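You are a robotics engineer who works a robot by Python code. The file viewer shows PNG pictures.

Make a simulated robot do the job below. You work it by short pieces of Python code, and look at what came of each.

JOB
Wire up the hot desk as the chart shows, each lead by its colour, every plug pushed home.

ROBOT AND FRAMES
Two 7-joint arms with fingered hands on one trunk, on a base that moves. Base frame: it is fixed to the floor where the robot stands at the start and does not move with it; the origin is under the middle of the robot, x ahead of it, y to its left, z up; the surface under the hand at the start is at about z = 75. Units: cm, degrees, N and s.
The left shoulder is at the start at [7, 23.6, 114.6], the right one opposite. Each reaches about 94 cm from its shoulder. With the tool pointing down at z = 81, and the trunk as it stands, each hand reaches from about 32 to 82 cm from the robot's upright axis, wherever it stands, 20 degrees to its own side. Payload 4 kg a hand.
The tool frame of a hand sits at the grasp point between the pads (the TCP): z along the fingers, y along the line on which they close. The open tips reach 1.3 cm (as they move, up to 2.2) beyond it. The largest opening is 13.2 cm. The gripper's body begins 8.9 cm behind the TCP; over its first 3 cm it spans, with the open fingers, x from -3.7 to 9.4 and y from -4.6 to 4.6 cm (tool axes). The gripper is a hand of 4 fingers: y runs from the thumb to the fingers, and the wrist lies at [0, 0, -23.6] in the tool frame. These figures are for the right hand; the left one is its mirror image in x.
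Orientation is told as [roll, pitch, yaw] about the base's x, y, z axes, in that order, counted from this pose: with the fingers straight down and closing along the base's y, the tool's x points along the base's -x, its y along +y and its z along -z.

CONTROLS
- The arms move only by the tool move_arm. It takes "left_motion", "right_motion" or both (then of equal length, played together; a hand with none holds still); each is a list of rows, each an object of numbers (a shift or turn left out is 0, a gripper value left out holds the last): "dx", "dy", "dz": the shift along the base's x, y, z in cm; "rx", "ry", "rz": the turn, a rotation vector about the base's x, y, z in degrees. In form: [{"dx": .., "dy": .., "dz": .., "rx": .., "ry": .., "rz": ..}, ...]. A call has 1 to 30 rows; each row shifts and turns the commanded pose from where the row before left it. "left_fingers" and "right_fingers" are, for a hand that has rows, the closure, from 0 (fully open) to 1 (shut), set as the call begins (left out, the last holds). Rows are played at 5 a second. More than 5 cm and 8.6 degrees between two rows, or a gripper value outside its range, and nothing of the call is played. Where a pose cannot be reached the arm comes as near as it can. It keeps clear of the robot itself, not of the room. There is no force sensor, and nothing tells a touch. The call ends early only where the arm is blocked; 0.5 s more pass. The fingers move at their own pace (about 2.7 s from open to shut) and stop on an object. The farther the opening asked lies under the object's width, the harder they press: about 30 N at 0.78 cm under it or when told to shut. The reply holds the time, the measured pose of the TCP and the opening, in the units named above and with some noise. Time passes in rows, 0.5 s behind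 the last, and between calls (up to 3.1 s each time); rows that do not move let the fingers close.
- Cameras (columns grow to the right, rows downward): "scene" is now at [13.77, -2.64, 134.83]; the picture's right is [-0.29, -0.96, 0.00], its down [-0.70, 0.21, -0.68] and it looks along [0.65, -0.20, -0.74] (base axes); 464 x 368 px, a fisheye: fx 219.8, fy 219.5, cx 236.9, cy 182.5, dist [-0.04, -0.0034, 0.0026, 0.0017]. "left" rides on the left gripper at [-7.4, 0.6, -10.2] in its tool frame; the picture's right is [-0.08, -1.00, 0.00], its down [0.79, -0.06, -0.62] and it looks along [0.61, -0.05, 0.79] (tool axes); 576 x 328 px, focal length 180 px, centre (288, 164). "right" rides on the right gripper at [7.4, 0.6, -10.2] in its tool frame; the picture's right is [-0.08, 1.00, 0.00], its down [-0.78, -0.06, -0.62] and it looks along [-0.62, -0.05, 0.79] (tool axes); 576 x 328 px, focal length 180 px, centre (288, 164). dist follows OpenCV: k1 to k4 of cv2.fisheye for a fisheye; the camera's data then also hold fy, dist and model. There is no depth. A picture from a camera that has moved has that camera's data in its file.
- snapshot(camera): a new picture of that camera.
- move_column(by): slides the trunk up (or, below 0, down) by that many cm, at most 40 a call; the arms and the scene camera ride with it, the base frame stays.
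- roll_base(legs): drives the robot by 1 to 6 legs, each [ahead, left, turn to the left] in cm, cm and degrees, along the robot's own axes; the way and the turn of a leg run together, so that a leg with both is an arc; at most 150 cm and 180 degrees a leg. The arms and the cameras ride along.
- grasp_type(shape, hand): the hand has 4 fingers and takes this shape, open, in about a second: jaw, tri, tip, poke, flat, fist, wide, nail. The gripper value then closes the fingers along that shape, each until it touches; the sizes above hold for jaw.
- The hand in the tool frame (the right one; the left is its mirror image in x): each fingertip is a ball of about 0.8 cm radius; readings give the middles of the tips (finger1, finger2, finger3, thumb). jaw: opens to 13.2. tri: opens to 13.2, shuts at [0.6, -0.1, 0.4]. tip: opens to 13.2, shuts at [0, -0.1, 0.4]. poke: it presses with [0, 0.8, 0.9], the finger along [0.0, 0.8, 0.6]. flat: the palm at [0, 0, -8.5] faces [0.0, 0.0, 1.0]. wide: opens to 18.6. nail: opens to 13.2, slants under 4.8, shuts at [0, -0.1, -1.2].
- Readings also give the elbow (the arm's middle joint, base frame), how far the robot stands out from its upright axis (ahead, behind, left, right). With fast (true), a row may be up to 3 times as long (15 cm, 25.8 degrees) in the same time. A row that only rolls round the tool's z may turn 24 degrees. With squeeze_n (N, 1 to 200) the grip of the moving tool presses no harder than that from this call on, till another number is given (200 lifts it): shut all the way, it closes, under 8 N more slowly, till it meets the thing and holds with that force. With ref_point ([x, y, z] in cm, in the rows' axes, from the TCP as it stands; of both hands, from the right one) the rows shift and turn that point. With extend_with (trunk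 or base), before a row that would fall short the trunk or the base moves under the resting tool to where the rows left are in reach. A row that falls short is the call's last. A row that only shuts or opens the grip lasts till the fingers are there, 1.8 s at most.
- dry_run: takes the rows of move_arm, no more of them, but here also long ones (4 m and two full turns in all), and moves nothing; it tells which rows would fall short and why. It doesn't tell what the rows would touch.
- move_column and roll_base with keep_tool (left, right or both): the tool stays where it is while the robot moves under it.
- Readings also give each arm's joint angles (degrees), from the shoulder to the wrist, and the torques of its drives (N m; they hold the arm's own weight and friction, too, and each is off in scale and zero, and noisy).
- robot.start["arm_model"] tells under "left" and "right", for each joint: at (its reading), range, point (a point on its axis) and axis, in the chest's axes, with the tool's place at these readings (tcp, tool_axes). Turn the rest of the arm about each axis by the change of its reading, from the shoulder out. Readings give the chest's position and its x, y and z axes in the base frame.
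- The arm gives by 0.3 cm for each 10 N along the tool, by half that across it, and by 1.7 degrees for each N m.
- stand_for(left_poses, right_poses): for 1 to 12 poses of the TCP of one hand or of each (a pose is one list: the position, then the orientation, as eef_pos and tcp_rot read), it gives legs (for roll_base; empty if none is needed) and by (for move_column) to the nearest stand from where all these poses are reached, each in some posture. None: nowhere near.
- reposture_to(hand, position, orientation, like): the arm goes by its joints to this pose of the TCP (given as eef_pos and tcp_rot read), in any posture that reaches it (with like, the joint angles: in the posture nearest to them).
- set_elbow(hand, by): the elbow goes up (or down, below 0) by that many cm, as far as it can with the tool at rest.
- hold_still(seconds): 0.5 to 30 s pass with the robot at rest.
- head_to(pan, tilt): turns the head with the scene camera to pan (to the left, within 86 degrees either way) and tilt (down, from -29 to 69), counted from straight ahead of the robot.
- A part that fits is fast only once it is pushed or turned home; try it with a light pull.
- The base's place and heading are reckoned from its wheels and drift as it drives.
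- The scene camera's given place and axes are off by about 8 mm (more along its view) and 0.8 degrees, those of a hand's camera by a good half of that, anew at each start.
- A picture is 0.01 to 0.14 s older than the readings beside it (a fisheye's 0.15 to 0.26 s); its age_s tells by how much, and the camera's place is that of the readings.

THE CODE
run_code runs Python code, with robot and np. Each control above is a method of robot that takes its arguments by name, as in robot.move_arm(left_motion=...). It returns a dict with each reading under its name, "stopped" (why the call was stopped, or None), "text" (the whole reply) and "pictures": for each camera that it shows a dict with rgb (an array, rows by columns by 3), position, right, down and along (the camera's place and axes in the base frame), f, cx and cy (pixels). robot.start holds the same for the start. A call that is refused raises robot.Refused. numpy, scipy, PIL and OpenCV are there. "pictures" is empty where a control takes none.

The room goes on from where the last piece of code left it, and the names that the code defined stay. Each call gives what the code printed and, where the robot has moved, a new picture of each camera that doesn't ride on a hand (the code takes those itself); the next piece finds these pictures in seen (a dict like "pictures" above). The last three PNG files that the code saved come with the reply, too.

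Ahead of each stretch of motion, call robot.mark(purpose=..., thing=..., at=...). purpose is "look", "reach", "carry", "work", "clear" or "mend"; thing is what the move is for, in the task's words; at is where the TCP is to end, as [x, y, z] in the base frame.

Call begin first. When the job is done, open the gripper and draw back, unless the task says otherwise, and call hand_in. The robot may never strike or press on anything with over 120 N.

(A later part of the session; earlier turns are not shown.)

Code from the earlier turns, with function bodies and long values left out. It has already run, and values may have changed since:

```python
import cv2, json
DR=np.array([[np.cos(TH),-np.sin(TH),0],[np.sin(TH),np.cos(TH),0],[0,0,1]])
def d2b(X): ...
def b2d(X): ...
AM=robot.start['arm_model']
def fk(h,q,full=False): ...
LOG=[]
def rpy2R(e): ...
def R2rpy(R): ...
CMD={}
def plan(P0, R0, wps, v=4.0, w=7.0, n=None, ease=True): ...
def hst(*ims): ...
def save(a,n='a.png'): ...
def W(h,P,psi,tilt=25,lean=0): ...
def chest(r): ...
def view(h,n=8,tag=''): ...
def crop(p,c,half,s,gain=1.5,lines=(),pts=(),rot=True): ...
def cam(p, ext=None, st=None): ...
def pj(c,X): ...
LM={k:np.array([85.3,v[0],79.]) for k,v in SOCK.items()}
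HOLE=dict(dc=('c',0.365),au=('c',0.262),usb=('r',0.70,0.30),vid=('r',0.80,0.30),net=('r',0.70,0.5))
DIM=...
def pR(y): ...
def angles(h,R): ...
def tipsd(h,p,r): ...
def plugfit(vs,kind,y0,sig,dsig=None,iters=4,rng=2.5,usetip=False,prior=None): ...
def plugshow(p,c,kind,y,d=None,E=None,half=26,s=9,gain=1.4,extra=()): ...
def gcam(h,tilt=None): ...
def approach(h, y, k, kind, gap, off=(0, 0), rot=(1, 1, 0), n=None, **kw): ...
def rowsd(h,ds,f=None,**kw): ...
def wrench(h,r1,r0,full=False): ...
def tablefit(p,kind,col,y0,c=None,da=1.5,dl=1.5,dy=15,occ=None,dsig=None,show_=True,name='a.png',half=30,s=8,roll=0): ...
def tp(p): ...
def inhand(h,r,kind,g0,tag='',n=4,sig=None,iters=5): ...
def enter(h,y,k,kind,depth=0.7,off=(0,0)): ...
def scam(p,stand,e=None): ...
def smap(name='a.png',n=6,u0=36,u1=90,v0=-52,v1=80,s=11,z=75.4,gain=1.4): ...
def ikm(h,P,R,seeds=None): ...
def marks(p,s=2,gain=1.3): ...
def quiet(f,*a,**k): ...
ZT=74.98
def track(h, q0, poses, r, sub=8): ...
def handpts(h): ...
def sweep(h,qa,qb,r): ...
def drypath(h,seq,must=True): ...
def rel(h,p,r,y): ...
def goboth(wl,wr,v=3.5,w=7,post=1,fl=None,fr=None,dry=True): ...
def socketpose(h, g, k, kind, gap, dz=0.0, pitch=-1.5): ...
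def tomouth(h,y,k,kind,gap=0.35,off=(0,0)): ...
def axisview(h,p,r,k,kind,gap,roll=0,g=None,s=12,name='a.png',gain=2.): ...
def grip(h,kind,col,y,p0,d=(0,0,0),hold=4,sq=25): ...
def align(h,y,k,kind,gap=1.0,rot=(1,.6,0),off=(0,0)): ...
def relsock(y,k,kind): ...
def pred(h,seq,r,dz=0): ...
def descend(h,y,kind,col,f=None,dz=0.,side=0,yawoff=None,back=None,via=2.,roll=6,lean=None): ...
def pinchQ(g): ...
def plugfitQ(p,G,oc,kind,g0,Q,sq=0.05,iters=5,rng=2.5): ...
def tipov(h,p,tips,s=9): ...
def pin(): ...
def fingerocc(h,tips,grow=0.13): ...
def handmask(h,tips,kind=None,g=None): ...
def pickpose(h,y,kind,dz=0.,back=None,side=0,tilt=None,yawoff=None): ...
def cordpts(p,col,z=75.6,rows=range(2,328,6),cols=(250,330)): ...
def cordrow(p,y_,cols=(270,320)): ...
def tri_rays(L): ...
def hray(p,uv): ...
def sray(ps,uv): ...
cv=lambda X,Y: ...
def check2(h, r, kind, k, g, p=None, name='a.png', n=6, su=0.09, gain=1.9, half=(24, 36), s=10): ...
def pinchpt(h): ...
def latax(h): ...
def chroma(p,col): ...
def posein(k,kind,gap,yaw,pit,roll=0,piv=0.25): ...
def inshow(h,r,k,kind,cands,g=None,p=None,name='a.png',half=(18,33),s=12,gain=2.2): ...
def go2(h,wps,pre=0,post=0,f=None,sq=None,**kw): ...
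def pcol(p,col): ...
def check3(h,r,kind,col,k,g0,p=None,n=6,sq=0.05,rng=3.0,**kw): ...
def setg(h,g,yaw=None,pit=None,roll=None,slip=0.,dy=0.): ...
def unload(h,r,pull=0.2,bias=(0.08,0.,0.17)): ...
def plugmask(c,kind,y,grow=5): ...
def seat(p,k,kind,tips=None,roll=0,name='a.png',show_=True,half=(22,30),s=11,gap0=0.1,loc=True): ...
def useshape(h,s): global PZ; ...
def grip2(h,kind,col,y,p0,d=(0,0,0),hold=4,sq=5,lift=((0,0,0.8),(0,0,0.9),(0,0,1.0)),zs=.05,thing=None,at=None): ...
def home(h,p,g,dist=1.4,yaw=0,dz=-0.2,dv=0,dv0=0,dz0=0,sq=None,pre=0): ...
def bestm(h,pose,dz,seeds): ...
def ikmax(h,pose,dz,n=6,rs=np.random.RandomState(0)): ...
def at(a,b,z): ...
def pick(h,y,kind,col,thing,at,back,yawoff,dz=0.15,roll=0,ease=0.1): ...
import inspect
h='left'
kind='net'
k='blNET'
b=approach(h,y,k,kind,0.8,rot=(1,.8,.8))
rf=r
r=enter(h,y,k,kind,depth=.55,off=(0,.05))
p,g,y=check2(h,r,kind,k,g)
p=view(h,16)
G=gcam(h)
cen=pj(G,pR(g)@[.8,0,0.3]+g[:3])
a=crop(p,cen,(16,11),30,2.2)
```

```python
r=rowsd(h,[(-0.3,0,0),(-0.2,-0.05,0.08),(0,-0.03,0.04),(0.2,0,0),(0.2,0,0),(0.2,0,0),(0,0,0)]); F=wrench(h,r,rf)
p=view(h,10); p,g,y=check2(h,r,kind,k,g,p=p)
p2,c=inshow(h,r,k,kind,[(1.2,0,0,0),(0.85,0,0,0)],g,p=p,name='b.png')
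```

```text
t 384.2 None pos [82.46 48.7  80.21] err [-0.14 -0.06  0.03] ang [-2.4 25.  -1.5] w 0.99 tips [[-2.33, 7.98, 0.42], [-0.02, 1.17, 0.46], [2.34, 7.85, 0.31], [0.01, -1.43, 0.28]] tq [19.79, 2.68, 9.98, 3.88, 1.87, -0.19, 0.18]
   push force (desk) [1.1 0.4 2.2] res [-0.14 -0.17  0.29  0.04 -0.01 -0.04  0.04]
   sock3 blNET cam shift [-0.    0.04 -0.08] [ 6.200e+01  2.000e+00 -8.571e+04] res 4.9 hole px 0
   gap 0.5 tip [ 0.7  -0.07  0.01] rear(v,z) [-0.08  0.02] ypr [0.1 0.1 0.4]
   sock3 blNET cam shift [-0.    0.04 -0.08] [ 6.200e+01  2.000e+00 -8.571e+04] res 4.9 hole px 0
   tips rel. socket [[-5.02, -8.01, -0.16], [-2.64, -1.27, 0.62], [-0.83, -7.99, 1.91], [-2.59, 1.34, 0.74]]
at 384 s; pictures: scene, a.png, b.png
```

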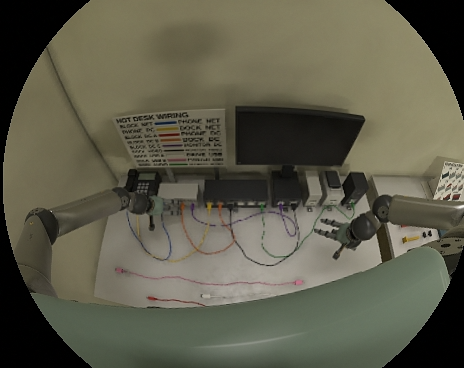

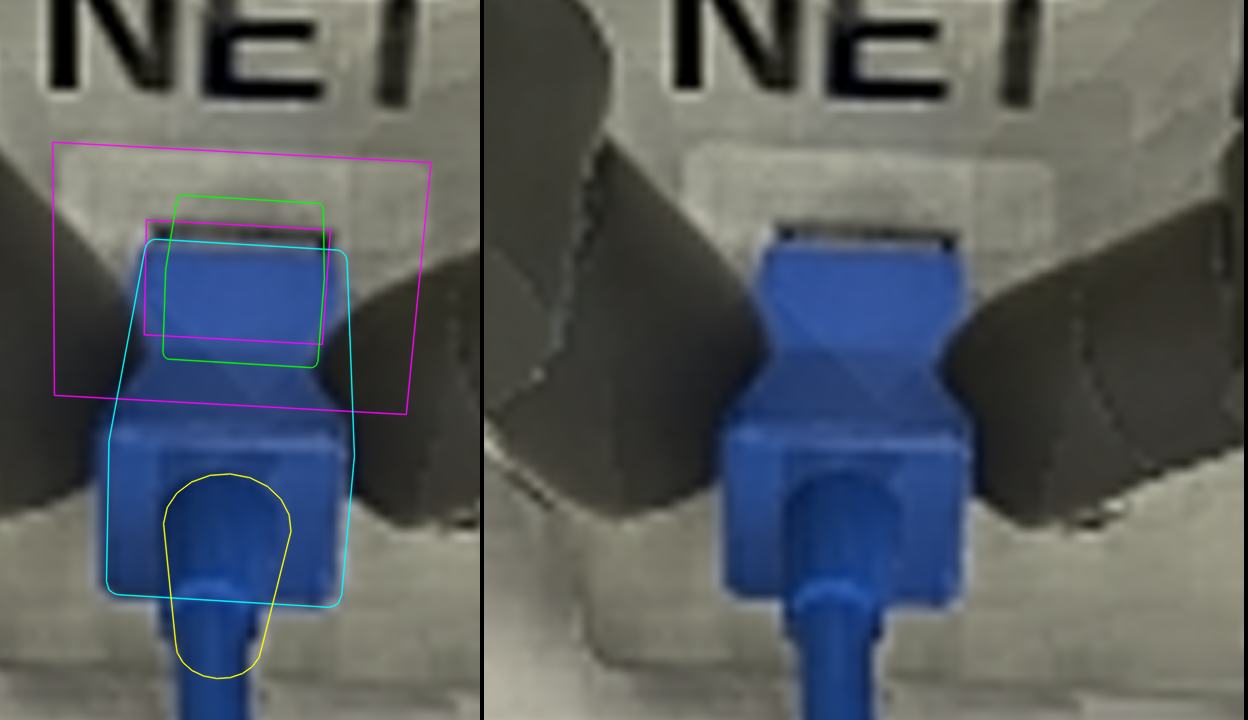

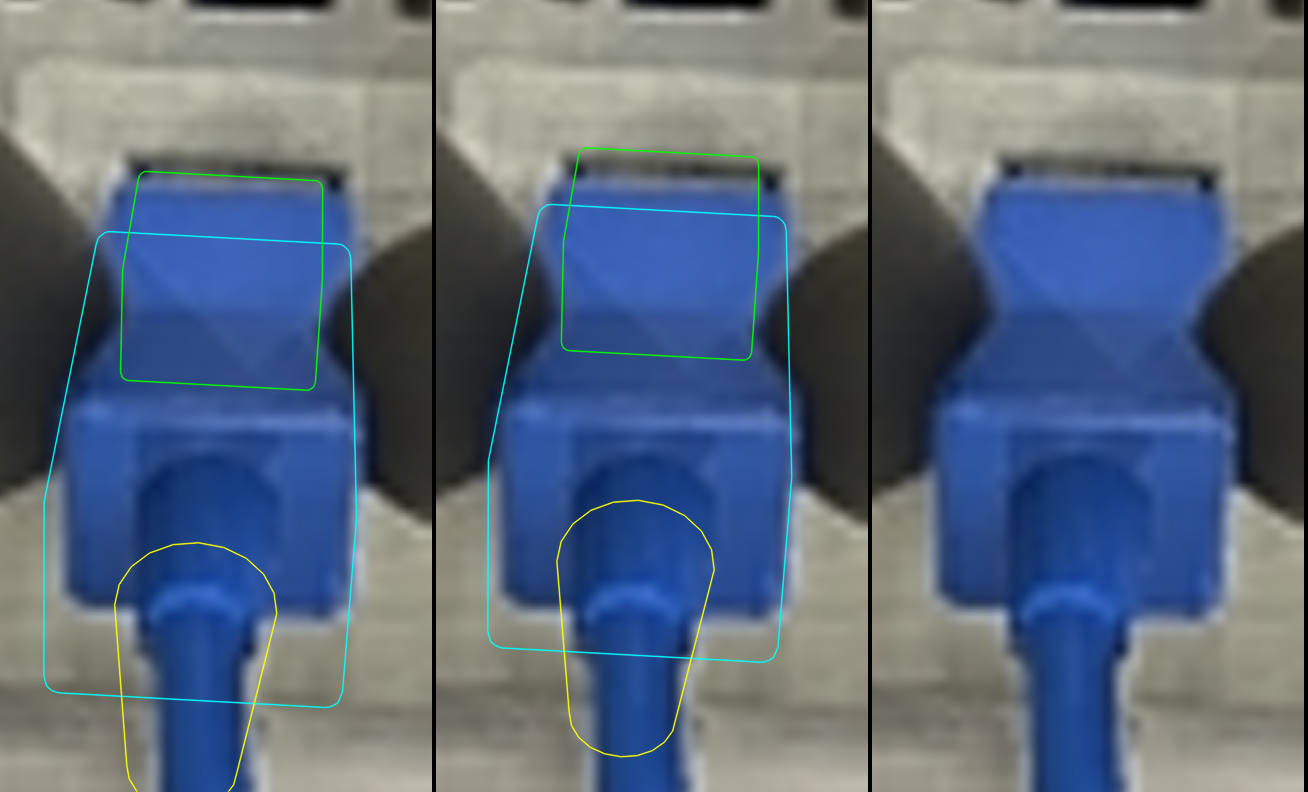

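```python
r,g3=home(h,p,g,dist=1.4,yaw=-4.5,dz=-0.1,dv=0.05,sq=24,pre=1); F=wrench(h,r,rf)
p,c=inshow(h,r,k,kind,[(.5,0,0,0),(.1,0,0,0)],g3)
```

```text
t 385.9 None pos [83.22 48.89 80.05] err [-0.77  0.06 -0.03] ang [-6.8 24.5 -1.4] w 0.89 tips [[-2.3, 7.82, 0.35], [-0.02, 1.17, 0.46], [2.34, 7.85, 0.31], [-0.01, -1.36, 0.27]]
   push force (desk) [13.  -0.7 -0.9] res [ 0.55 -0.81 -0.01 -0.16 -0.08 -0.03  0.09]
   sock3 blNET cam shift [ 0.    0.02 -0.04] [ 4.3000e+01  1.3000e+01 -2.7573e+05] res 3.3 hole px 0
   tips rel. socket [[-4.98, -7.44, -0.18], [-2.1, -1.06, 0.5], [-0.8, -7.91, 1.78], [-1.88, 1.47, 0.62]]
at 386 s; pictures: scene, a.png
```

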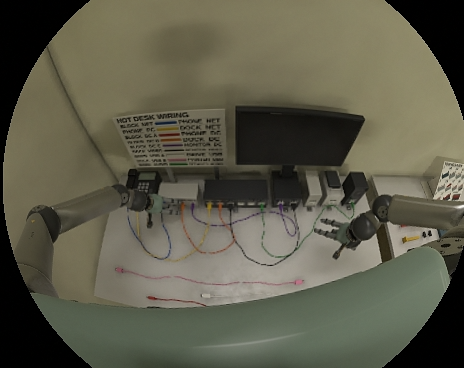

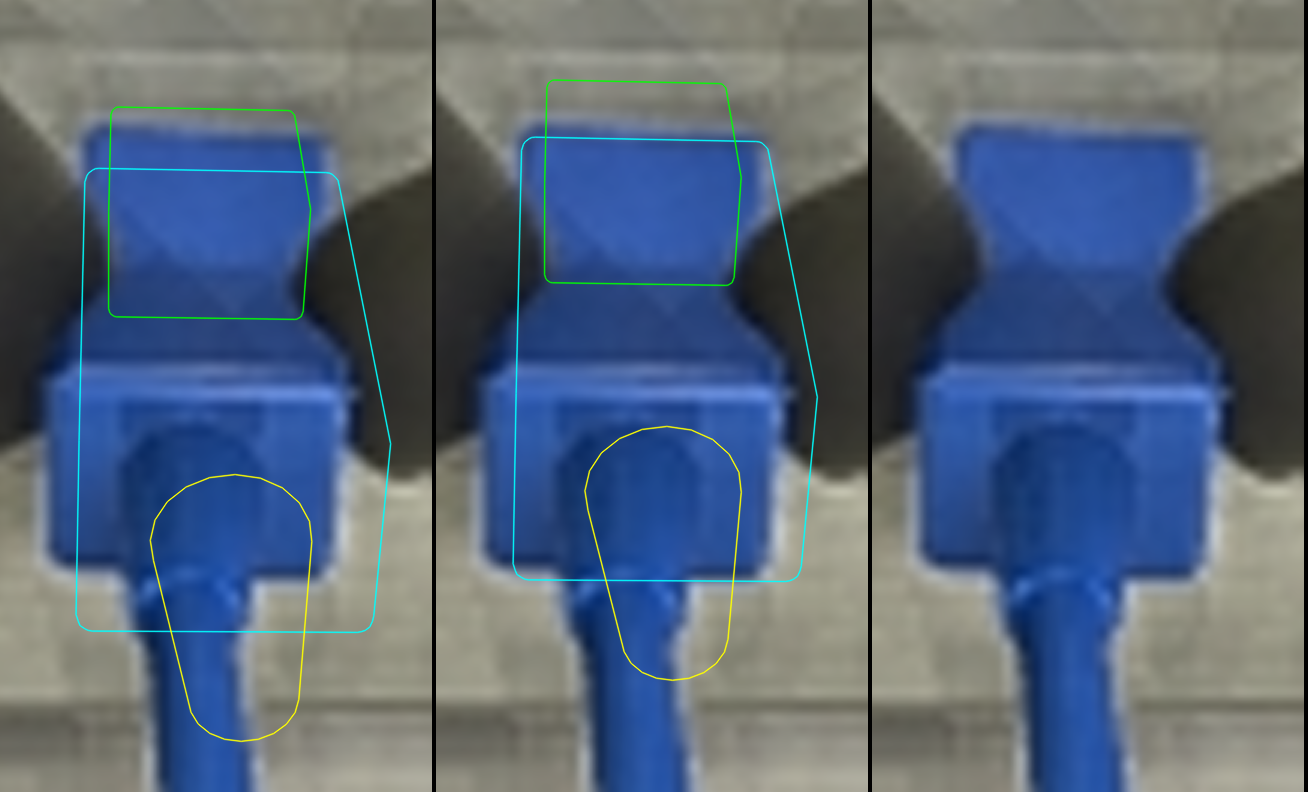

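```python
r=rowsd(h,[(0.15,-0.08,0),(0.12,-0.06,0),(0,0,0)]); F=wrench(h,r,rf)
r=unload(h,r,pull=.2,bias=(-0.12,-0.05,0.05)); F=wrench(h,r,rf)
P0,R0=CMD[h]
robot.mark(purpose='clear',thing='blue lead',at=list(P0+DR@np.array([-2.7,0,4])))
r=go2(h,[(P0+DR@np.array([-0.8,0,1.7]),R0),(P0+DR@np.array([-2.7,0,4]),R0)],pre=2,post=1,f=0.78,v=2.0)
p=view(h,8); y,im=seat(p,k,kind,r[h+'_fingertips']); ps=smap('b.png')
```

```text
t 386.6 None pos [83.26 48.85 80.01] err [-1.01  0.16 -0.07] ang [-6.7 24.3 -1.3] w 0.9 tips [[-2.3, 7.82, 0.35], [-0.02, 1.17, 0.46], [2.34, 7.85, 0.31], [-0.01, -1.36, 0.27]] tq [27.83, -2.61, 15.44, 2.47, 5.9, -0.39, 0.07]
   push force (desk) [18.5 -2.6 -3.8] res [ 0.59 -0.84  0.21 -0.32 -0.1   0.   -0.07]
t 387.4 None pos [83.25 48.84 79.98] err [ 0.06 -0.07  0.02] ang [-6.6 24.8 -1.3] w 0.89 tips [[-2.3, 7.82, 0.35], [-0.02, 1.17, 0.46], [2.34, 7.85, 0.31], [-0.01, -1.36, 0.27]] tq [19.04, 2.22, 9.94, 3.98, 1.89, -0.01, 0.08]
   push force (desk) [ 1.9 -0.3  0.3] res [-0.29  0.03  0.5   0.01 -0.01 -0.01 -0.06]
t 390.3 None rows 7 pos [80.52 48.72 84.01] err [ 0.04 -0.19  0.05] ang [-6.8 25.  -1.4] w 2.91 q [59.0, 47.0, -101.0, 86.0, -28.0, -24.0, 10.0] tips [[-2.28, 10.3, -1.37], [0.05, 2.3, 0.65], [2.31, 9.6, -0.54], [-0.03, -2.4, 0.26]]
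   sock3 blNET cam shift [ 0.03  0.09 -0.04] [97. -7.  0.] res 7.9 hole px 0
  seated blNET gap 0.05 [ 0.01 -0.  ] [-1.1 -0.7  1.4] (78, 0.135)
at 390 s; pictures: scene, a.png, b.png
```

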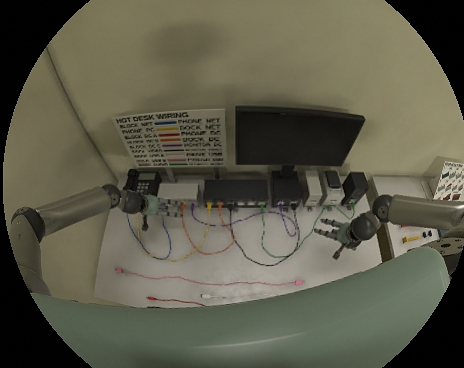

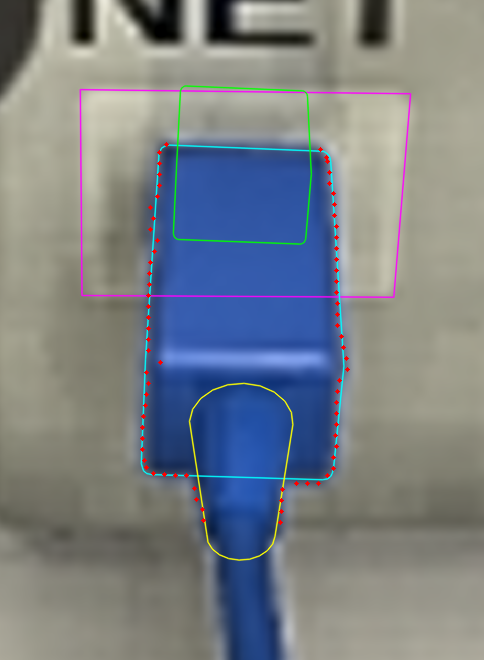

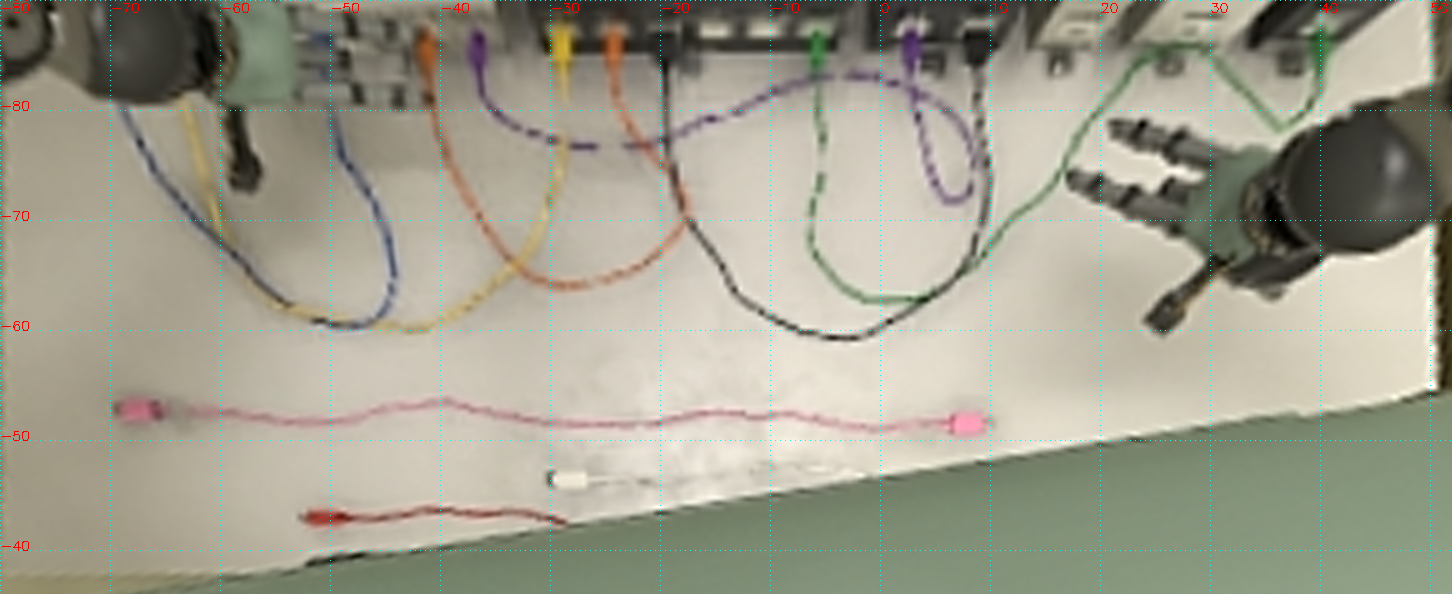

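```python
h='right'; kind='usb'; col='pink'; k='printer'; print(LM.keys()); TILT=28.
r=LOG[-1]
wps=[W(h,[51.6,-4.0,81.5],-86,TILT)]
seq=plan(*CMD[h],wps); drypath(h,seq,False); pred(h,seq[::2]+[seq[-1]],r)
seq2=plan(*CMD[h],wps+[W(h,[51.5,-6.5,76.1],-86,TILT),W(h,[52,-7,82],-86,TILT),W(h,[62,-20,86],-35,TILT),W(h,[78.8,-26.3,80.3],-2,26),W(h,[83.2,-26.3,80.1],6,26)]); drypath(h,seq2[:30],False); pred(h,seq2[::3]+[seq2[-1]],r)
```

```text
dict_keys(['phNET', 'phPC', 'phDC', 'blNET', 'blA', 'blB', 'blC', 'dkNET', 'dkDC', 'dkVID', 'dkA', 'dkB', 'dkAU', 'moDC', 'moVID', 'drive', 'printer', 'speaker', 'cone', 'spBR', 'spBL', 'prBL', 'prBR', 'prbFL', 'prbFR', 'spbFL', 'spbFR'])
right hand would fall short: row 6, 7, 8, 9 (row 6: joint 5, 7 at its end (1 is at the shoulder); short by 1.1 cm and 2.0 degrees; another posture of the arm reaches the last pose; with extend_with the robot looks for a place from which the rows are in reach)
   [ 63. -21.  88.] [ 28.  78. -76. 120. -48. -44.  79.] err 0.0 margin 24.0 elbow [ 49. -39. 134.]
   [ 60. -17.  86.] [ 27.  66. -76. 121. -66. -57. 107.] err 0.0 margin 18.0 elbow [ 51. -36. 128.]
   [ 57. -12.  84.] [  51.   45. -110.  117.  -84.  -55.  160.] err 0.0 margin 0.0 elbow [ 61. -26. 125.]
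   [54. -7. 83.] [  47.   38. -108.  111.  -84.  -51.  171.] err 2.7 margin 0.0 elbow [ 62. -23. 122.]
   [52. -4. 82.] [ 38.  37. -99. 107. -84. -54. 171.] err 4.7 margin 0.0 elbow [ 59. -23. 119.]
   [52. -4. 82.] [ 38.  37. -99. 107. -84. -54. 171.] err 4.7 margin 0.0 elbow [ 59. -23. 119.]
right hand would fall short: row 5, 6, 7, 8 (row 5: joint 5, 7 at its end (1 is at the shoulder); short by 2.5 cm and 6.0 degrees; another posture of the arm reaches the last pose; with extend_with the robot looks for a place from which the rows are in reach)
   [ 63. -20.  88.] [ 28.  77. -76. 122. -51. -46.  82.] err 0.0 margin 22.0 elbow [ 49. -39. 133.]
   [56. -8. 87.] [  63.   35. -124.  122.  -83.  -50.  170.] err 0.0 margin 1.0 elbow [ 66. -21. 127.]
   [52. -4. 83.] [  44.   37. -105.  111.  -83.  -52.  170.] err 4.3 margin 1.0 elbow [ 61. -22. 121.]
   [52. -7. 78.] [ 34.  36. -98. 101. -83. -58. 170.] err 2.8 margin 1.0 elbow [ 57. -22. 117.]
   [54. -9. 84.] [  52.   39. -117.  116.  -83.  -55.  170.] err 3.0 margin 1.0 elbow [ 63. -23. 124.]
   [ 58. -15.  86.] [  64.   39. -136.  121.  -78.  -63.  161.] err 0.0 margin 6.0 elbow [ 66. -23. 128.]
   [ 64. -21.  86.] [  71.   70. -146.  121.   -0.  -60.   53.] err 0.0 margin 1.0 elbow [ 55. -37. 136.]
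   [ 75. -26.  81.] [  74.   65. -147.   98.    2.  -32.   36.] err 0.0 margin 0.0 elbow [ 58. -35. 136.]
   [ 83. -26.  80.] [  75.   58. -147.   81.    3.  -13.   29.] err 0.0 margin 0.0 elbow [ 61. -32. 135.]
   [ 83. -26.  80.] [  75.   58. -147.   81.    3.  -13.   29.] err 0.0 margin 0.0 elbow [ 61. -32. 135.]
at 390 s; pictures: scene
```

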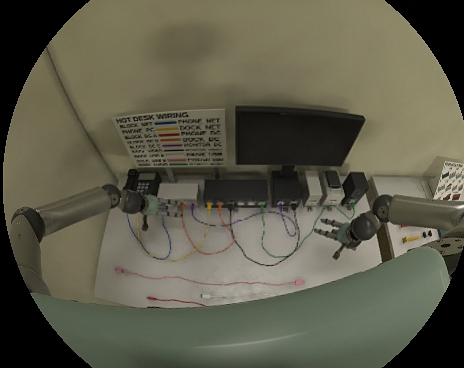

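```python
import types
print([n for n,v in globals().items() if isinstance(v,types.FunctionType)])
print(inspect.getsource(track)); print(AM['right']['range']); print(AM['left']['range'])
r=LOG[-1]; c_,A_=chest(r); print('chest desk',b2d(c_).round(1), 'DR yaw',np.degrees(np.arctan2(DR[1,0],DR[0,0])))
for hh in ('left','right'): print(hh,'shoulder',b2d(c_+A_@np.array(AM[hh]['point'][1])).round(1))
```

```text
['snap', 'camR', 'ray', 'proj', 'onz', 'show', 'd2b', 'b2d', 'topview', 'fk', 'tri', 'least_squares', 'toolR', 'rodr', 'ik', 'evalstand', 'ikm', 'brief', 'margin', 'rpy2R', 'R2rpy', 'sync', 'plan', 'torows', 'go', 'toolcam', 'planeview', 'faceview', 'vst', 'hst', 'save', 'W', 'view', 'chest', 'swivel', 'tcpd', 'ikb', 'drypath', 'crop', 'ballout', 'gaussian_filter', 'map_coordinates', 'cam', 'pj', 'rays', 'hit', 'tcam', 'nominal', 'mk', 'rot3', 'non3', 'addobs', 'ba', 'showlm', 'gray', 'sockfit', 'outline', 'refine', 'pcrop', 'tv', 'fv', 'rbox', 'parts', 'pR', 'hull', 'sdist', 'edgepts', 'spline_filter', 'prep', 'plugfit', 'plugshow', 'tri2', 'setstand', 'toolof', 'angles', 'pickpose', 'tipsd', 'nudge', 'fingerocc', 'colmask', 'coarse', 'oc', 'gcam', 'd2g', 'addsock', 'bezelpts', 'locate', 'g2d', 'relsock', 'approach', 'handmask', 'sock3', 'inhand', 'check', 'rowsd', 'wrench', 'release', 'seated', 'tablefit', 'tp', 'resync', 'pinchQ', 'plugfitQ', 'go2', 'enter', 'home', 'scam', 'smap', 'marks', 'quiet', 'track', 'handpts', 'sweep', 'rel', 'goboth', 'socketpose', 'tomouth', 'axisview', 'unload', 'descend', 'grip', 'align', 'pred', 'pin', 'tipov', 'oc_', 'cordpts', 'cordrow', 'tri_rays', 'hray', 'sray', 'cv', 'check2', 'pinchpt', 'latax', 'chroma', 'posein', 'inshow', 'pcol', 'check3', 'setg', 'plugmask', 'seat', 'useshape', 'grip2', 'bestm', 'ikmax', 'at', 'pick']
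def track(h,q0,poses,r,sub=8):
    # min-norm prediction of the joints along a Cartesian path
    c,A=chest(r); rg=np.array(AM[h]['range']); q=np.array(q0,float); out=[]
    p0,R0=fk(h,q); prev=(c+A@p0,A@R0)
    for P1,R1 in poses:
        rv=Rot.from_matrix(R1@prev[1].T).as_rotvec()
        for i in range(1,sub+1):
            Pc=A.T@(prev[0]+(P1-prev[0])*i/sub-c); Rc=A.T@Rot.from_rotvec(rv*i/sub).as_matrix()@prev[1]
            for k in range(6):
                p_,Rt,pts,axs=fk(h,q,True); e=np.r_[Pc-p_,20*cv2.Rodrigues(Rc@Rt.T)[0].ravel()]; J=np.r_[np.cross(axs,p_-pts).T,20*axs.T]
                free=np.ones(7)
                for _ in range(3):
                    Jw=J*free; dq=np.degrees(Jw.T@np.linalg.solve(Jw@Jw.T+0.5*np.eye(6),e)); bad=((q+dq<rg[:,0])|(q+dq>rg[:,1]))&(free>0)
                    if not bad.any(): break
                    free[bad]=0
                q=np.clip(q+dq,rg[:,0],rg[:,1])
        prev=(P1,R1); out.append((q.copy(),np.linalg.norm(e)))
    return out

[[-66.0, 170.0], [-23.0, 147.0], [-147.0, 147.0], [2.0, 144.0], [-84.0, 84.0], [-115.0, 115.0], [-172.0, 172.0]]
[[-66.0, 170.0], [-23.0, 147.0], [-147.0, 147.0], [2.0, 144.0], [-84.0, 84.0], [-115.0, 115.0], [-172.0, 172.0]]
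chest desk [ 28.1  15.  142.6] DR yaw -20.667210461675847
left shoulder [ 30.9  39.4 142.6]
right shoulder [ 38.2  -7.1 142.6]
at 390 s; pictures: none, as the robot has not moved
```

```python
r0=LOG[-1]
for hh,P,psi,ts in [('right',[51.5,-6.5,76],-86,(3,12,20,28)),('right',[48,-39.5,76],-86,(3,12,20,28)),('left',[51.5,-6.5,76],-94,(12,28)),('left',[83.2,-26.3,80],-6,(20,28,40)),('left',[83.2,-16.3,80],-6,(20,28,40)),('right',[83.2,-26.3,80],6,(20,28)),('right',[83.2,-16.3,80],6,(20,28)),('right',[53,44,76],94,(12,28)),('left',[53,44,76],86,(3,12,20,28)),('right',[46.5,20,76],94,(12,28))]:
    for t in ts: print(hh,P,psi,t,ikmax(hh,W(hh,P,psi,t),0,n=6))
```

```text
right [51.5, -6.5, 76] -86 3 (35, [-15.0, 46.0, -41.0, 109.0, -44.0, -61.0, 100.0], [38.0, -31.0, 117.0])
right [51.5, -6.5, 76] -86 12 (23, [22.0, 46.0, -85.0, 106.0, -61.0, -61.0, 142.0], [52.0, -28.0, 118.0])
right [51.5, -6.5, 76] -86 20 (29, [-15.0, 34.0, -41.0, 105.0, -39.0, -86.0, 91.0], [36.0, -26.0, 113.0])
right [51.5, -6.5, 76] -86 28 (20, [-11.0, 31.0, -46.0, 101.0, -37.0, -95.0, 93.0], [37.0, -24.0, 112.0])
right [48, -39.5, 76] -86 3 (53, [0.0, 83.0, -81.0, 91.0, -9.0, -11.0, 95.0], [44.0, -41.0, 135.0])
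right [48, -39.5, 76] -86 12 (49, [1.0, 81.0, -82.0, 95.0, -11.0, -25.0, 96.0], [44.0, -40.0, 134.0])
right [48, -39.5, 76] -86 20 (47, [3.0, 79.0, -82.0, 97.0, -14.0, -38.0, 98.0], [44.0, -40.0, 133.0])
right [48, -39.5, 76] -86 28 (47, [3.0, 75.0, -82.0, 97.0, -17.0, -49.0, 100.0], [44.0, -39.0, 131.0])
left [51.5, -6.5, 76] -94 12 (7, [24.0, -16.0, -88.0, 57.0, -45.0, -51.0, -61.0], [46.0, 29.0, 113.0])
left [51.5, -6.5, 76] -94 28 (19, [23.0, -4.0, -88.0, 67.0, -34.0, -36.0, -70.0], [45.0, 36.0, 111.0])
left [83.2, -26.3, 80] -6 20 (-99, None, None)
left [83.2, -26.3, 80] -6 28 (-99, None, None)
left [83.2, -26.3, 80] -6 40 (-99, None, None)
left [83.2, -16.3, 80] -6 20 (-99, None, None)
left [83.2, -16.3, 80] -6 28 (-99, None, None)
left [83.2, -16.3, 80] -6 40 (-99, None, None)
right [83.2, -26.3, 80] 6 20 (57, [35.0, 65.0, -79.0, 78.0, -27.0, -14.0, 4.0], [53.0, -35.0, 129.0])
right [83.2, -26.3, 80] 6 28 (63, [22.0, 66.0, -67.0, 81.0, -15.0, -16.0, -3.0], [50.0, -36.0, 128.0])
right [83.2, -16.3, 80] 6 20 (55, [39.0, 59.0, -81.0, 85.0, -29.0, -26.0, 11.0], [56.0, -33.0, 127.0])
right [83.2, -16.3, 80] 6 28 (56, [24.0, 60.0, -68.0, 88.0, -17.0, -30.0, -0.0], [52.0, -34.0, 125.0])
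right [53, 44, 76] 94 12 (6, [27.0, -17.0, -80.0, 49.0, -41.0, -50.0, -56.0], [51.0, 8.0, 114.0])
right [53, 44, 76] 94 28 (18, [30.0, -5.0, -91.0, 63.0, -29.0, -33.0, -53.0], [54.0, 2.0, 113.0])
left [53, 44, 76] 86 3 (36, [40.0, 48.0, -98.0, 101.0, -48.0, -41.0, 118.0], [43.0, 65.0, 123.0])
left [53, 44, 76] 86 12 (27, [45.0, 41.0, -105.0, 99.0, -57.0, -49.0, 132.0], [47.0, 62.0, 122.0])
left [53, 44, 76] 86 20 (32, [-3.0, 34.0, -44.0, 99.0, -42.0, -83.0, 76.0], [29.0, 57.0, 112.0])
left [53, 44, 76] 86 28 (25, [2.0, 33.0, -55.0, 97.0, -36.0, -90.0, 78.0], [31.0, 56.0, 112.0])
right [46.5, 20, 76] 94 12 (45, [17.0, 25.0, -85.0, 99.0, -37.0, -58.0, -53.0], [50.0, -17.0, 111.0])
right [46.5, 20, 76] 94 28 (42, [19.0, 34.0, -93.0, 102.0, -15.0, -37.0, -66.0], [50.0, -22.0, 114.0])
at 390 s; pictures: none, as the robot has not moved
```

```python
TILT=24.
h='right'; r=LOG[-1]; Pp=[51.6,-3.2,82.0]; pose=W(h,Pp,-86,TILT)
best=ikmax(h,pose,0,n=12); print(best)
q0=np.array(r[h+'_joint angles']); q1=np.array(best[1]); c_,A_=chest(r)
for s in np.linspace(0,1,6):
    p_,R_,pts,axs=fk(h,q0+(q1-q0)*s,True); print(round(s,1),b2d(c_+A_@p_).round(1),angles(h,DR.T@A_@R_).round(),'elbow',b2d(c_+A_@pts[3]).round())
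rr=dict(r); rr[h+'_joint angles']=q1
seq2=plan(*pose,[W(h,[51.5,-6.5,76.1],-86,TILT),W(h,[52,-7,82],-86,TILT),W(h,[60,-22,86],-45,TILT),W(h,[72,-27,85],-5,TILT),W(h,[78.8,-26.3,80.3],-2,22),W(h,[83.2,-26.3,80.1],6,22)]); pred(h,seq2[::2]+[seq2[-1]],rr)
```

```text
(13, [-6.0, 37.0, -62.0, 115.0, 15.0, -102.0, 56.0], [39.0, -26.0, 113.0])
0.0 [ 63.5 -22.   88.2] [-40.  12.  -0.] elbow [ 48. -40. 135.]
0.2 [ 66.  -15.8  85.8] [-42.  18.   7.] elbow [ 49. -38. 130.]
0.4 [ 66.2 -10.8  84.3] [-49.  21.  12.] elbow [ 48. -36. 125.]
0.6 [64.1 -7.4 83.2] [-60.  22.  13.] elbow [ 46. -33. 120.]
0.8 [59.3 -5.  82.5] [-73.  23.   9.] elbow [ 43. -30. 116.]
1.0 [52.  -2.9 82.3] [-87.  24.   0.] elbow [ 39. -26. 113.]
   [52. -4. 79.] [ -8.  37. -61. 111.  15. -97.  55.] err 0.0 margin 18.0 elbow [ 39. -26. 113.]
   [52. -7. 77.] [-11.  38. -58. 108.  16. -92.  52.] err 0.0 margin 23.0 elbow [ 37. -27. 114.]
   [53. -8. 83.] [-11.  45. -57. 120.  14. -97.  49.] err 0.0 margin 18.0 elbow [ 38. -30. 116.]
   [ 55. -13.  85.] [-20.  53. -47. 124.  14. -88.  33.] err 0.0 margin 20.0 elbow [ 37. -34. 121.]
   [ 59. -20.  86.] [-41.  48. -15. 125.   5. -74.  11.] err 0.0 margin 19.0 elbow [ 29. -34. 123.]
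   [ 61. -23.  86.] [-47.  45.   2. 122. -14. -62.   6.] err 0.0 margin 19.0 elbow [ 26. -34. 124.]
   [ 65. -26.  86.] [-45.  50.   6. 116. -23. -51.   3.] err 0.0 margin 21.0 elbow [ 29. -36. 125.]
   [ 70. -27.  85.] [-39.  56.   4. 109. -29. -40.  -4.] err 0.0 margin 27.0 elbow [ 33. -37. 125.]
   [ 75. -27.  83.] [-22.  54.  -5.  96. -34. -34. -13.] err 0.0 margin 44.0 elbow [ 38. -36. 122.]
   [ 82. -26.  80.] [ -4.  50. -13.  80. -39. -30. -23.] err 0.0 margin 45.0 elbow [ 43. -33. 119.]
   [ 83. -26.  80.] [ -1.  49. -15.  77. -40. -28. -27.] err 0.0 margin 44.0 elbow [ 45. -32. 119.]
at 390 s; pictures: none, as the robot has not moved
```

```python
TILT=22.
Pp=[51.6,-3.6,82.0]; pose=W(h,Pp,-86,TILT); best=ikmax(h,pose,0,n=12); print(best)
robot.mark(purpose='reach',thing='pink lead',at=list(d2b([51.5,-7.2,76.1])))
r=robot.reposture_to(hand=h,position=list(pose[0]),orientation=list(R2rpy(pose[1])),like=[-8,40,-58,113,5,-96,62]); LOG.append(r); CMD[h]=pose
print(r['stopped'],r['clock'],b2d(r[h+'_eef_pos']).round(2),angles(h,DR.T@rpy2R(r[h+'_tcp_rot'])).round(1),np.round(r[h+'_joint angles']),r[h+'_grip_width'],r[h+'_fingertips'],b2d(r['chest position']).round(1))
p=view(h,10)
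DIM['usb']=[2.7,1.8,1.15,.08,1.1,1.2,.45,1.15,.4,.25]
y=tablefit(p,kind,col,[51.5,-9.3,0,-90,0,0],da=1.5,dl=1.5,dy=15,occ=fingerocc(h,r[h+'_fingertips']),dsig=[.3,.3,.15,.05,0,0,0,.2,.1,.05])
```

```text
(15, [-19.0, 31.0, -38.0, 116.0, -24.0, -100.0, 74.0], [33.0, -24.0, 113.0])
None 392.7 [51.63 -3.6  82.06] [-86.1  21.9  -0.2] [-13.  37. -53. 117.   5. -99.  59.] 2.77 [[2.35, 10.26, -1.23], [-0.02, 2.31, 0.53], [-2.37, 10.38, -1.19], [-0.02, -2.42, 0.26]] [ 28.   15.3 142.5]
   on table [ 51.52  -8.97  75.56 -91.79   0.     0.  ] (63, 0.168) [2.74 1.57 1.1  0.08 1.1  1.2  0.45 1.12 0.36 0.24]
at 393 s; pictures: scene, a.png
```

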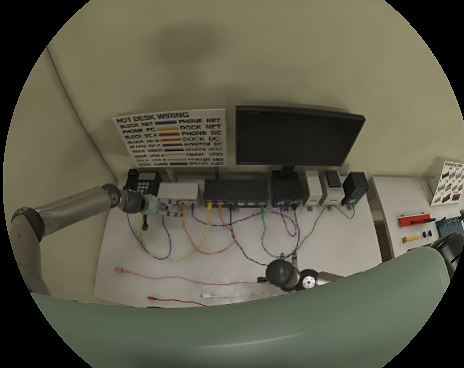

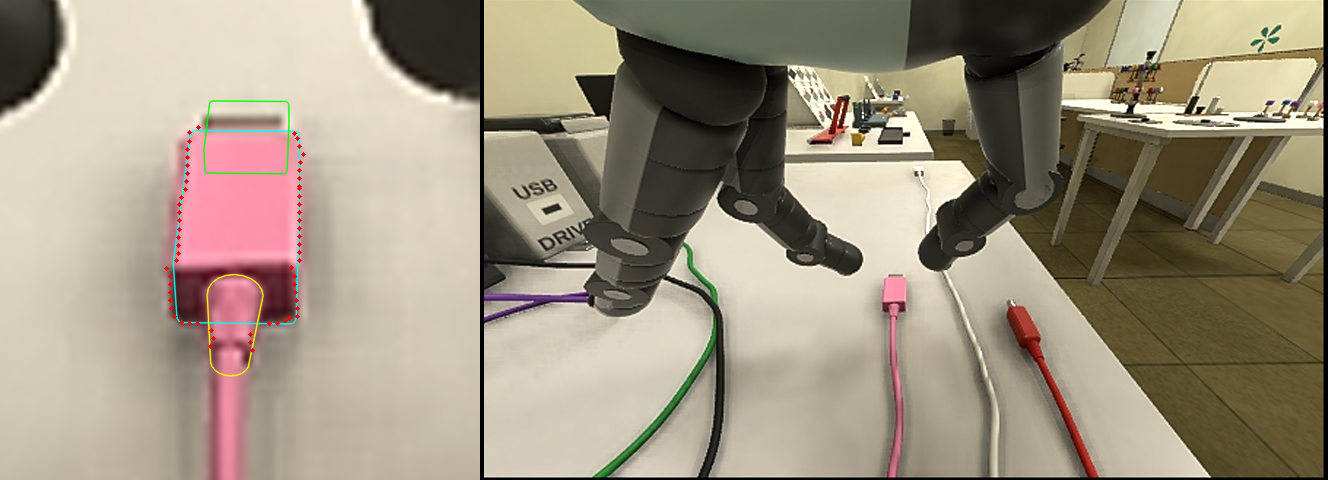

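```python
p=view(h,20); c=cam(p); oc=fingerocc(h,r[h+'_fingertips'])
DIM['usb']=[2.7,1.68,1.1,.08,1.1,1.2,.45,1.12,.38,.24]
y[2]=ZT+.55
y1,d,E,q=plugfit([(pcol(p,'pink'),c,oc)],kind,y,[1,1,0,10,0,0],[.3,.3,.15,.05,0,0,0,.2,.1,.05],iters=6); print(y1.round(2),d.round(2),q)
def boxedges(c,y,L,Wd,H,z0):
    f=pR(y); o=np.r_[y[:2],z0]; ls=[]
    ls.append((pj(c,o+np.array([[-L,-Wd/2,0],[-L,Wd/2,0],[-L,Wd/2,H],[-L,-Wd/2,H],[-L,-Wd/2,0]])@f.T),(0,255,255)))
    ls.append((pj(c,o+np.array([[-L,-Wd/2,H],[0,-Wd/2,H],[0,Wd/2,H],[-L,Wd/2,H]])@f.T),(0,255,255)))
    return ls
cen=pj(c,y1[:3]+pR(y1)@[-1.7,0,0])
save(hst(crop(p,cen,(13,19),22,1.1,boxedges(c,y1,d[0],d[1],d[2],ZT)),crop(p,cen,(13,19),22,1.1)),'a.png')
```

```text
[ 51.57  -9.03  75.53 -90.68   0.     0.  ] [2.83 2.03 1.22 0.07 1.1  1.2  0.45 1.19 0.44 0.27] (76, 0.216)
at 393 s; pictures: a.png
```

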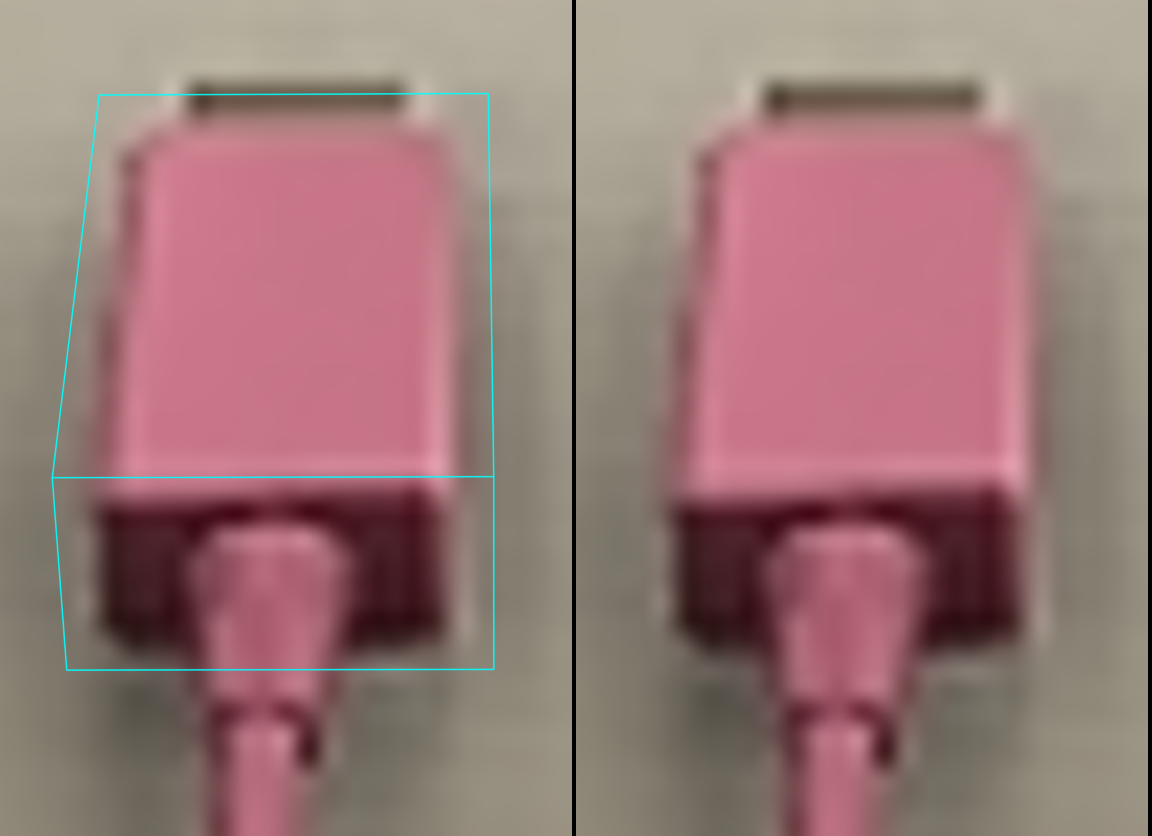

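```python
DIM['usb']=[2.7,1.65,1.06,.08,1.1,1.2,.45,1.12,.38,.24]
y[2]=ZT+.53
y,d,E,q=plugfit([(p,c,oc)],kind,y,[1,1,0,10,0,0],None,iters=6); print(y.round(2),q)
rf=LOG[-1]
r,p,y2=descend(h,y,kind,col,back=2.2,yawoff=4,via=2.0,roll=0,dz=0.05,lean=1.0); F=wrench(h,r,rf)
T=(tipsd(h,p,r)-y2[:3])@pR(np.r_[y2[:4],0,0]); print(T.round(2), tipsd(h,p,r)[:,2].round(2))
```

```text
[ 51.57  -8.97  75.51 -91.22   0.     0.  ] (64, 0.173)
t 394.3 None rows 6 pos [51.72 -6.4  76.48] err [0.02 0.2  0.43] ang [-87.3  22.2   0.6] w 2.84 q [-14.0, 37.0, -52.0, 107.0, 6.0, -89.0, 59.0] tips [[2.35, 10.26, -1.23], [-0.02, 2.31, 0.53], [-2.37, 10.38, -1.19], [0.08, -2.3, 0.26]]
   tool [51.62 -6.42 76.5 ] [-87.3  22.1   0.5] cmd [51.7  -6.6  76.05]
   plug [ 51.55  -8.94  75.58 -92.14   0.     0.  ] (79, 0.17)
   tips rel. plug [[-6.01, 9.98, 1.25], [-2.5, 2.3, 0.45], [-1.65, 10.45, 2.99], [-2.31, -2.31, 0.62]]
   push force (desk) [  2.2   3.1 -14.5] res [-1.21 -0.07  0.51  0.16  0.23  0.04  0.11]
[[-6.01  9.98  1.25]
 [-2.5   2.3   0.45]
 [-1.65 10.45  2.99]
 [-2.31 -2.31  0.62]] [76.83 76.03 78.58 76.21]
at 394 s; pictures: scene, a.png
```

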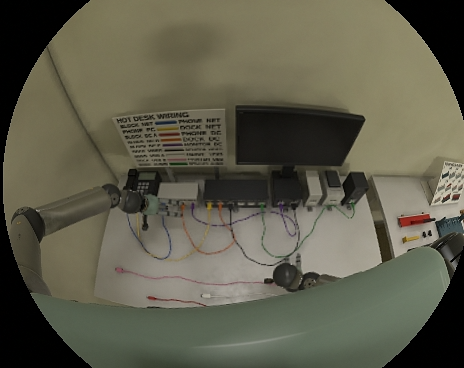

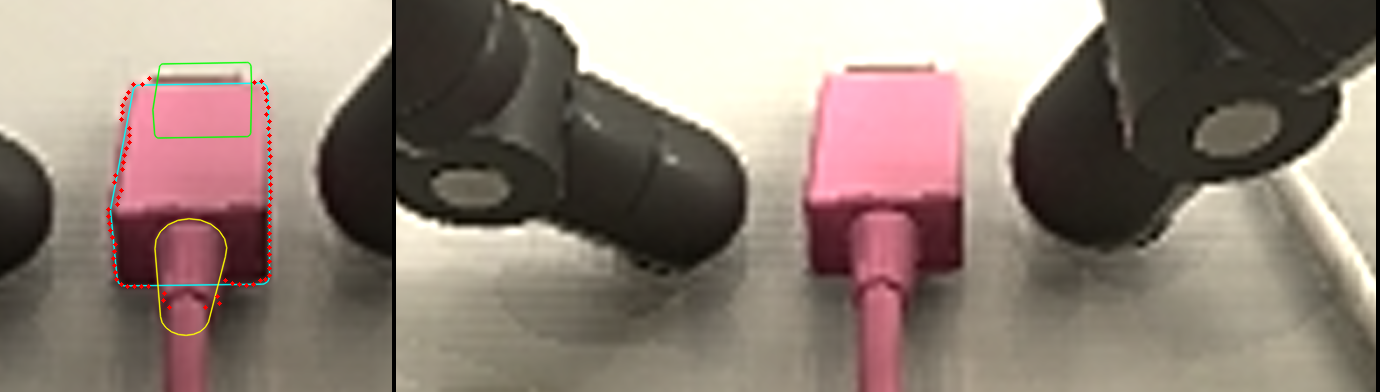

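```python
r,p,g=grip2(h,kind,'white',y2,p,d=(0,-0.2,0.22),thing='pink lead',at=LM[k]-[2.1,0,-1],zs=.08)
```

```text
t 395.8 None pos [51.39 -6.54 76.71] err [-0.31  0.26  0.44] ang [-87.6  21.9   0.4] w 1.22 tips [[2.38, 9.51, -0.52], [0.02, 1.24, 0.46], [-2.28, 9.51, -0.63], [-0.05, -1.79, 0.4]] tq [2.64, 7.23, 2.54, 4.18, 0.5, 0.28, -0.04]
t 397.5 None pos [51.92 -6.76 79.01] err [0.22 0.04 0.04] ang [-87.4  21.9   0.8] w 1.18 tips [[2.35, 9.01, -0.32], [-0.09, 1.33, 0.58], [-2.31, 9.08, -0.3], [-0.05, -1.79, 0.4]] tq [1.31, 6.53, 2.4, 5.91, 0.26, -0.42, -0.13]
   grip [ 2.31 -0.23 -0.93 -2.81  0.48 -1.42] (40, 0.105) Q [-2.15 -0.01  0.44]
at 398 s; pictures: scene, a.png
```

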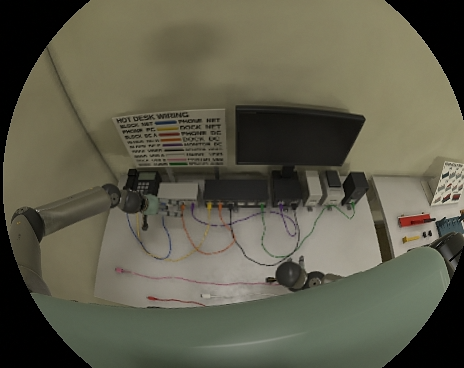

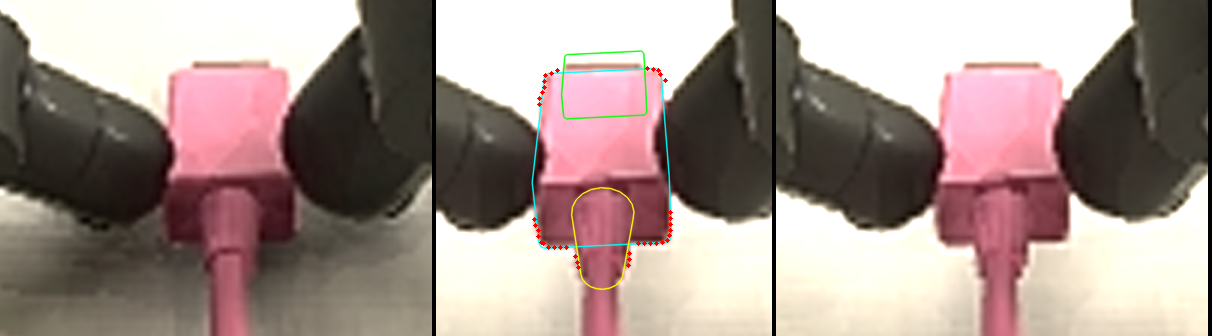

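```python
DIM['usb'][4]=0.85
r=rowsd(h,[(0.1,-0.3,1.2),(0.3,-0.6,1.2),(0.3,-0.8,0.8)],f=1.0,squeeze_n=12)
p,g,E=inhand(h,r,kind,g); print(g.round(2))
G=gcam(h); save(hst(plugshow(p,G,kind,g,None,E,half=28,s=6,gain=1.3),cv2.resize(crop(p,(287.5,163.5),(288,164),1.4,1.4),None,fx=1,fy=1)),'a.png')
P,psi,t=socketpose(h,g,k,kind,6.0,dz=.6,pitch=g[4]); print(P.round(2),psi,t)
wps=[W(h,[57,-20,85.5],-60,TILT),W(h,[67,-27,85],-15,TILT),W(h,P+[0,0,1.0],psi,t)]
seq=plan(*CMD[h],wps); drypath(h,seq,False); pred(h,seq[::3]+[seq[-1]],r)
```

```text
t 398.6 None pos [52.32 -8.71 82.13] err [-0.09 -0.21 -0.04] ang [-87.3  21.8   0.8] w 1.15 tips [[2.26, 8.15, 0.21], [0.01, 1.26, 0.54], [-2.31, 8.1, 0.19], [0.01, -1.65, 0.48]] tq [1.15, 7.68, 2.05, 5.64, 0.27, -0.57, -0.06]
   in hand [ 2.34 -0.21 -0.94 -2.24  1.19  1.28] slip [0.04 0.01] bias 0.16 38 0.15
[ 2.34 -0.21 -0.94 -2.24  1.19  1.28]
[ 76.08 -26.22  80.66] 2.2436252069949725 23.187222650003207
every row is in reach
   [ 53. -10.  83.] [-22.  42. -41. 120.   7. -93.  50.] err 0.0 margin 22.0 elbow [ 34. -30. 117.]
   [ 56. -18.  85.] [-40.  43. -14. 125.   1. -80.  23.] err 0.0 margin 19.0 elbow [ 27. -32. 121.]
   [ 59. -23.  85.] [-48.  40.   5. 122. -18. -65.  10.] err 0.0 margin 18.0 elbow [ 24. -32. 122.]
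   [ 64. -26.  85.] [-46.  47.   9. 116. -28. -50.   3.] err 0.0 margin 20.0 elbow [ 28. -35. 124.]
   [ 71. -27.  84.] [-33.  54.   2. 103. -33. -36. -11.] err 0.0 margin 33.0 elbow [ 34. -36. 124.]
   [ 76. -26.  82.] [-20.  53.  -5.  93. -35. -31. -20.] err 0.0 margin 46.0 elbow [ 38. -35. 121.]
at 399 s; pictures: scene, a.png
```

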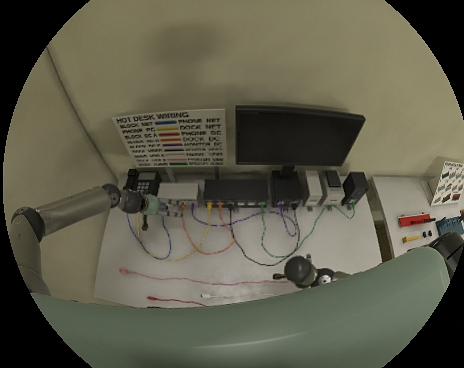

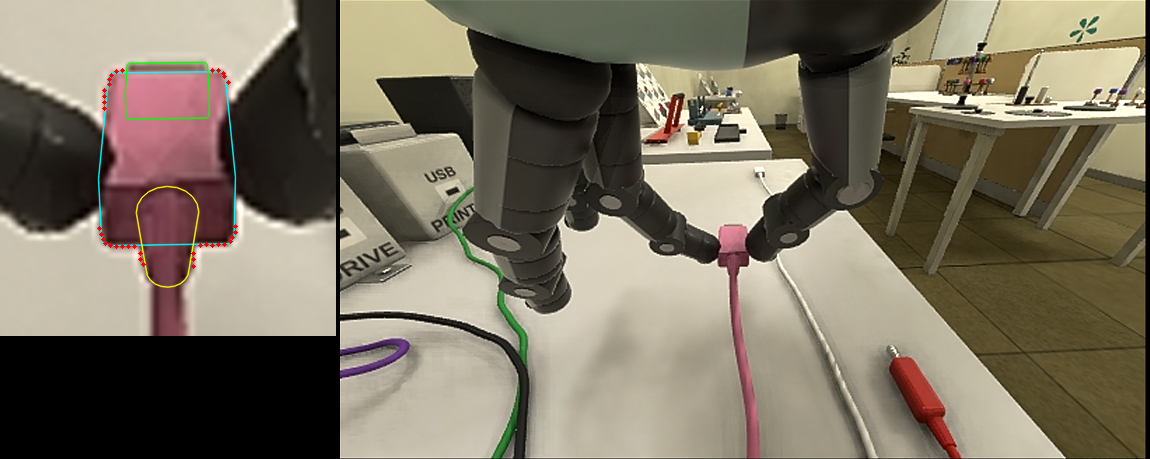

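```python
r=go2(h,wps,post=1,v=3.0); rf=r
p,g,y=check3(h,r,kind,'white',k,g)
save(cv2.resize(crop(p,(287.5,163.5),(288,164),2,1.5),None,fx=1,fy=1),'b.png'); ps=smap('c.png')
```

```text
t 402.9 None rows 17 pos [ 76.02 -26.26  81.49] err [-0.06 -0.03 -0.17] ang [ 2.  23.4  0.3] w 1.09 q [-22.0, 52.0, -4.0, 94.0, -34.0, -31.0, -21.0] tips [[2.3, 7.9, 0.34], [-0.06, 1.33, 0.58], [-2.37, 8.01, 0.29], [0.01, -1.65, 0.48]]
   in hand [ 2.29 -0.21 -0.86 -3.38 -2.69  2.05] slip [-0.04 -0.05] bias -0.17 40 0.11
   sock3 printer cam shift [-0.02  0.01 -0.02] [109. -20. -96.] res 17.9 hole px 50
   gap 7.0 tip [-6.15 -0.16  1.62] rear(v,z) [-0.08  1.39] ypr [-1.4 -4.   2.4]
at 403 s; pictures: scene, a.png, b.png, c.png
```

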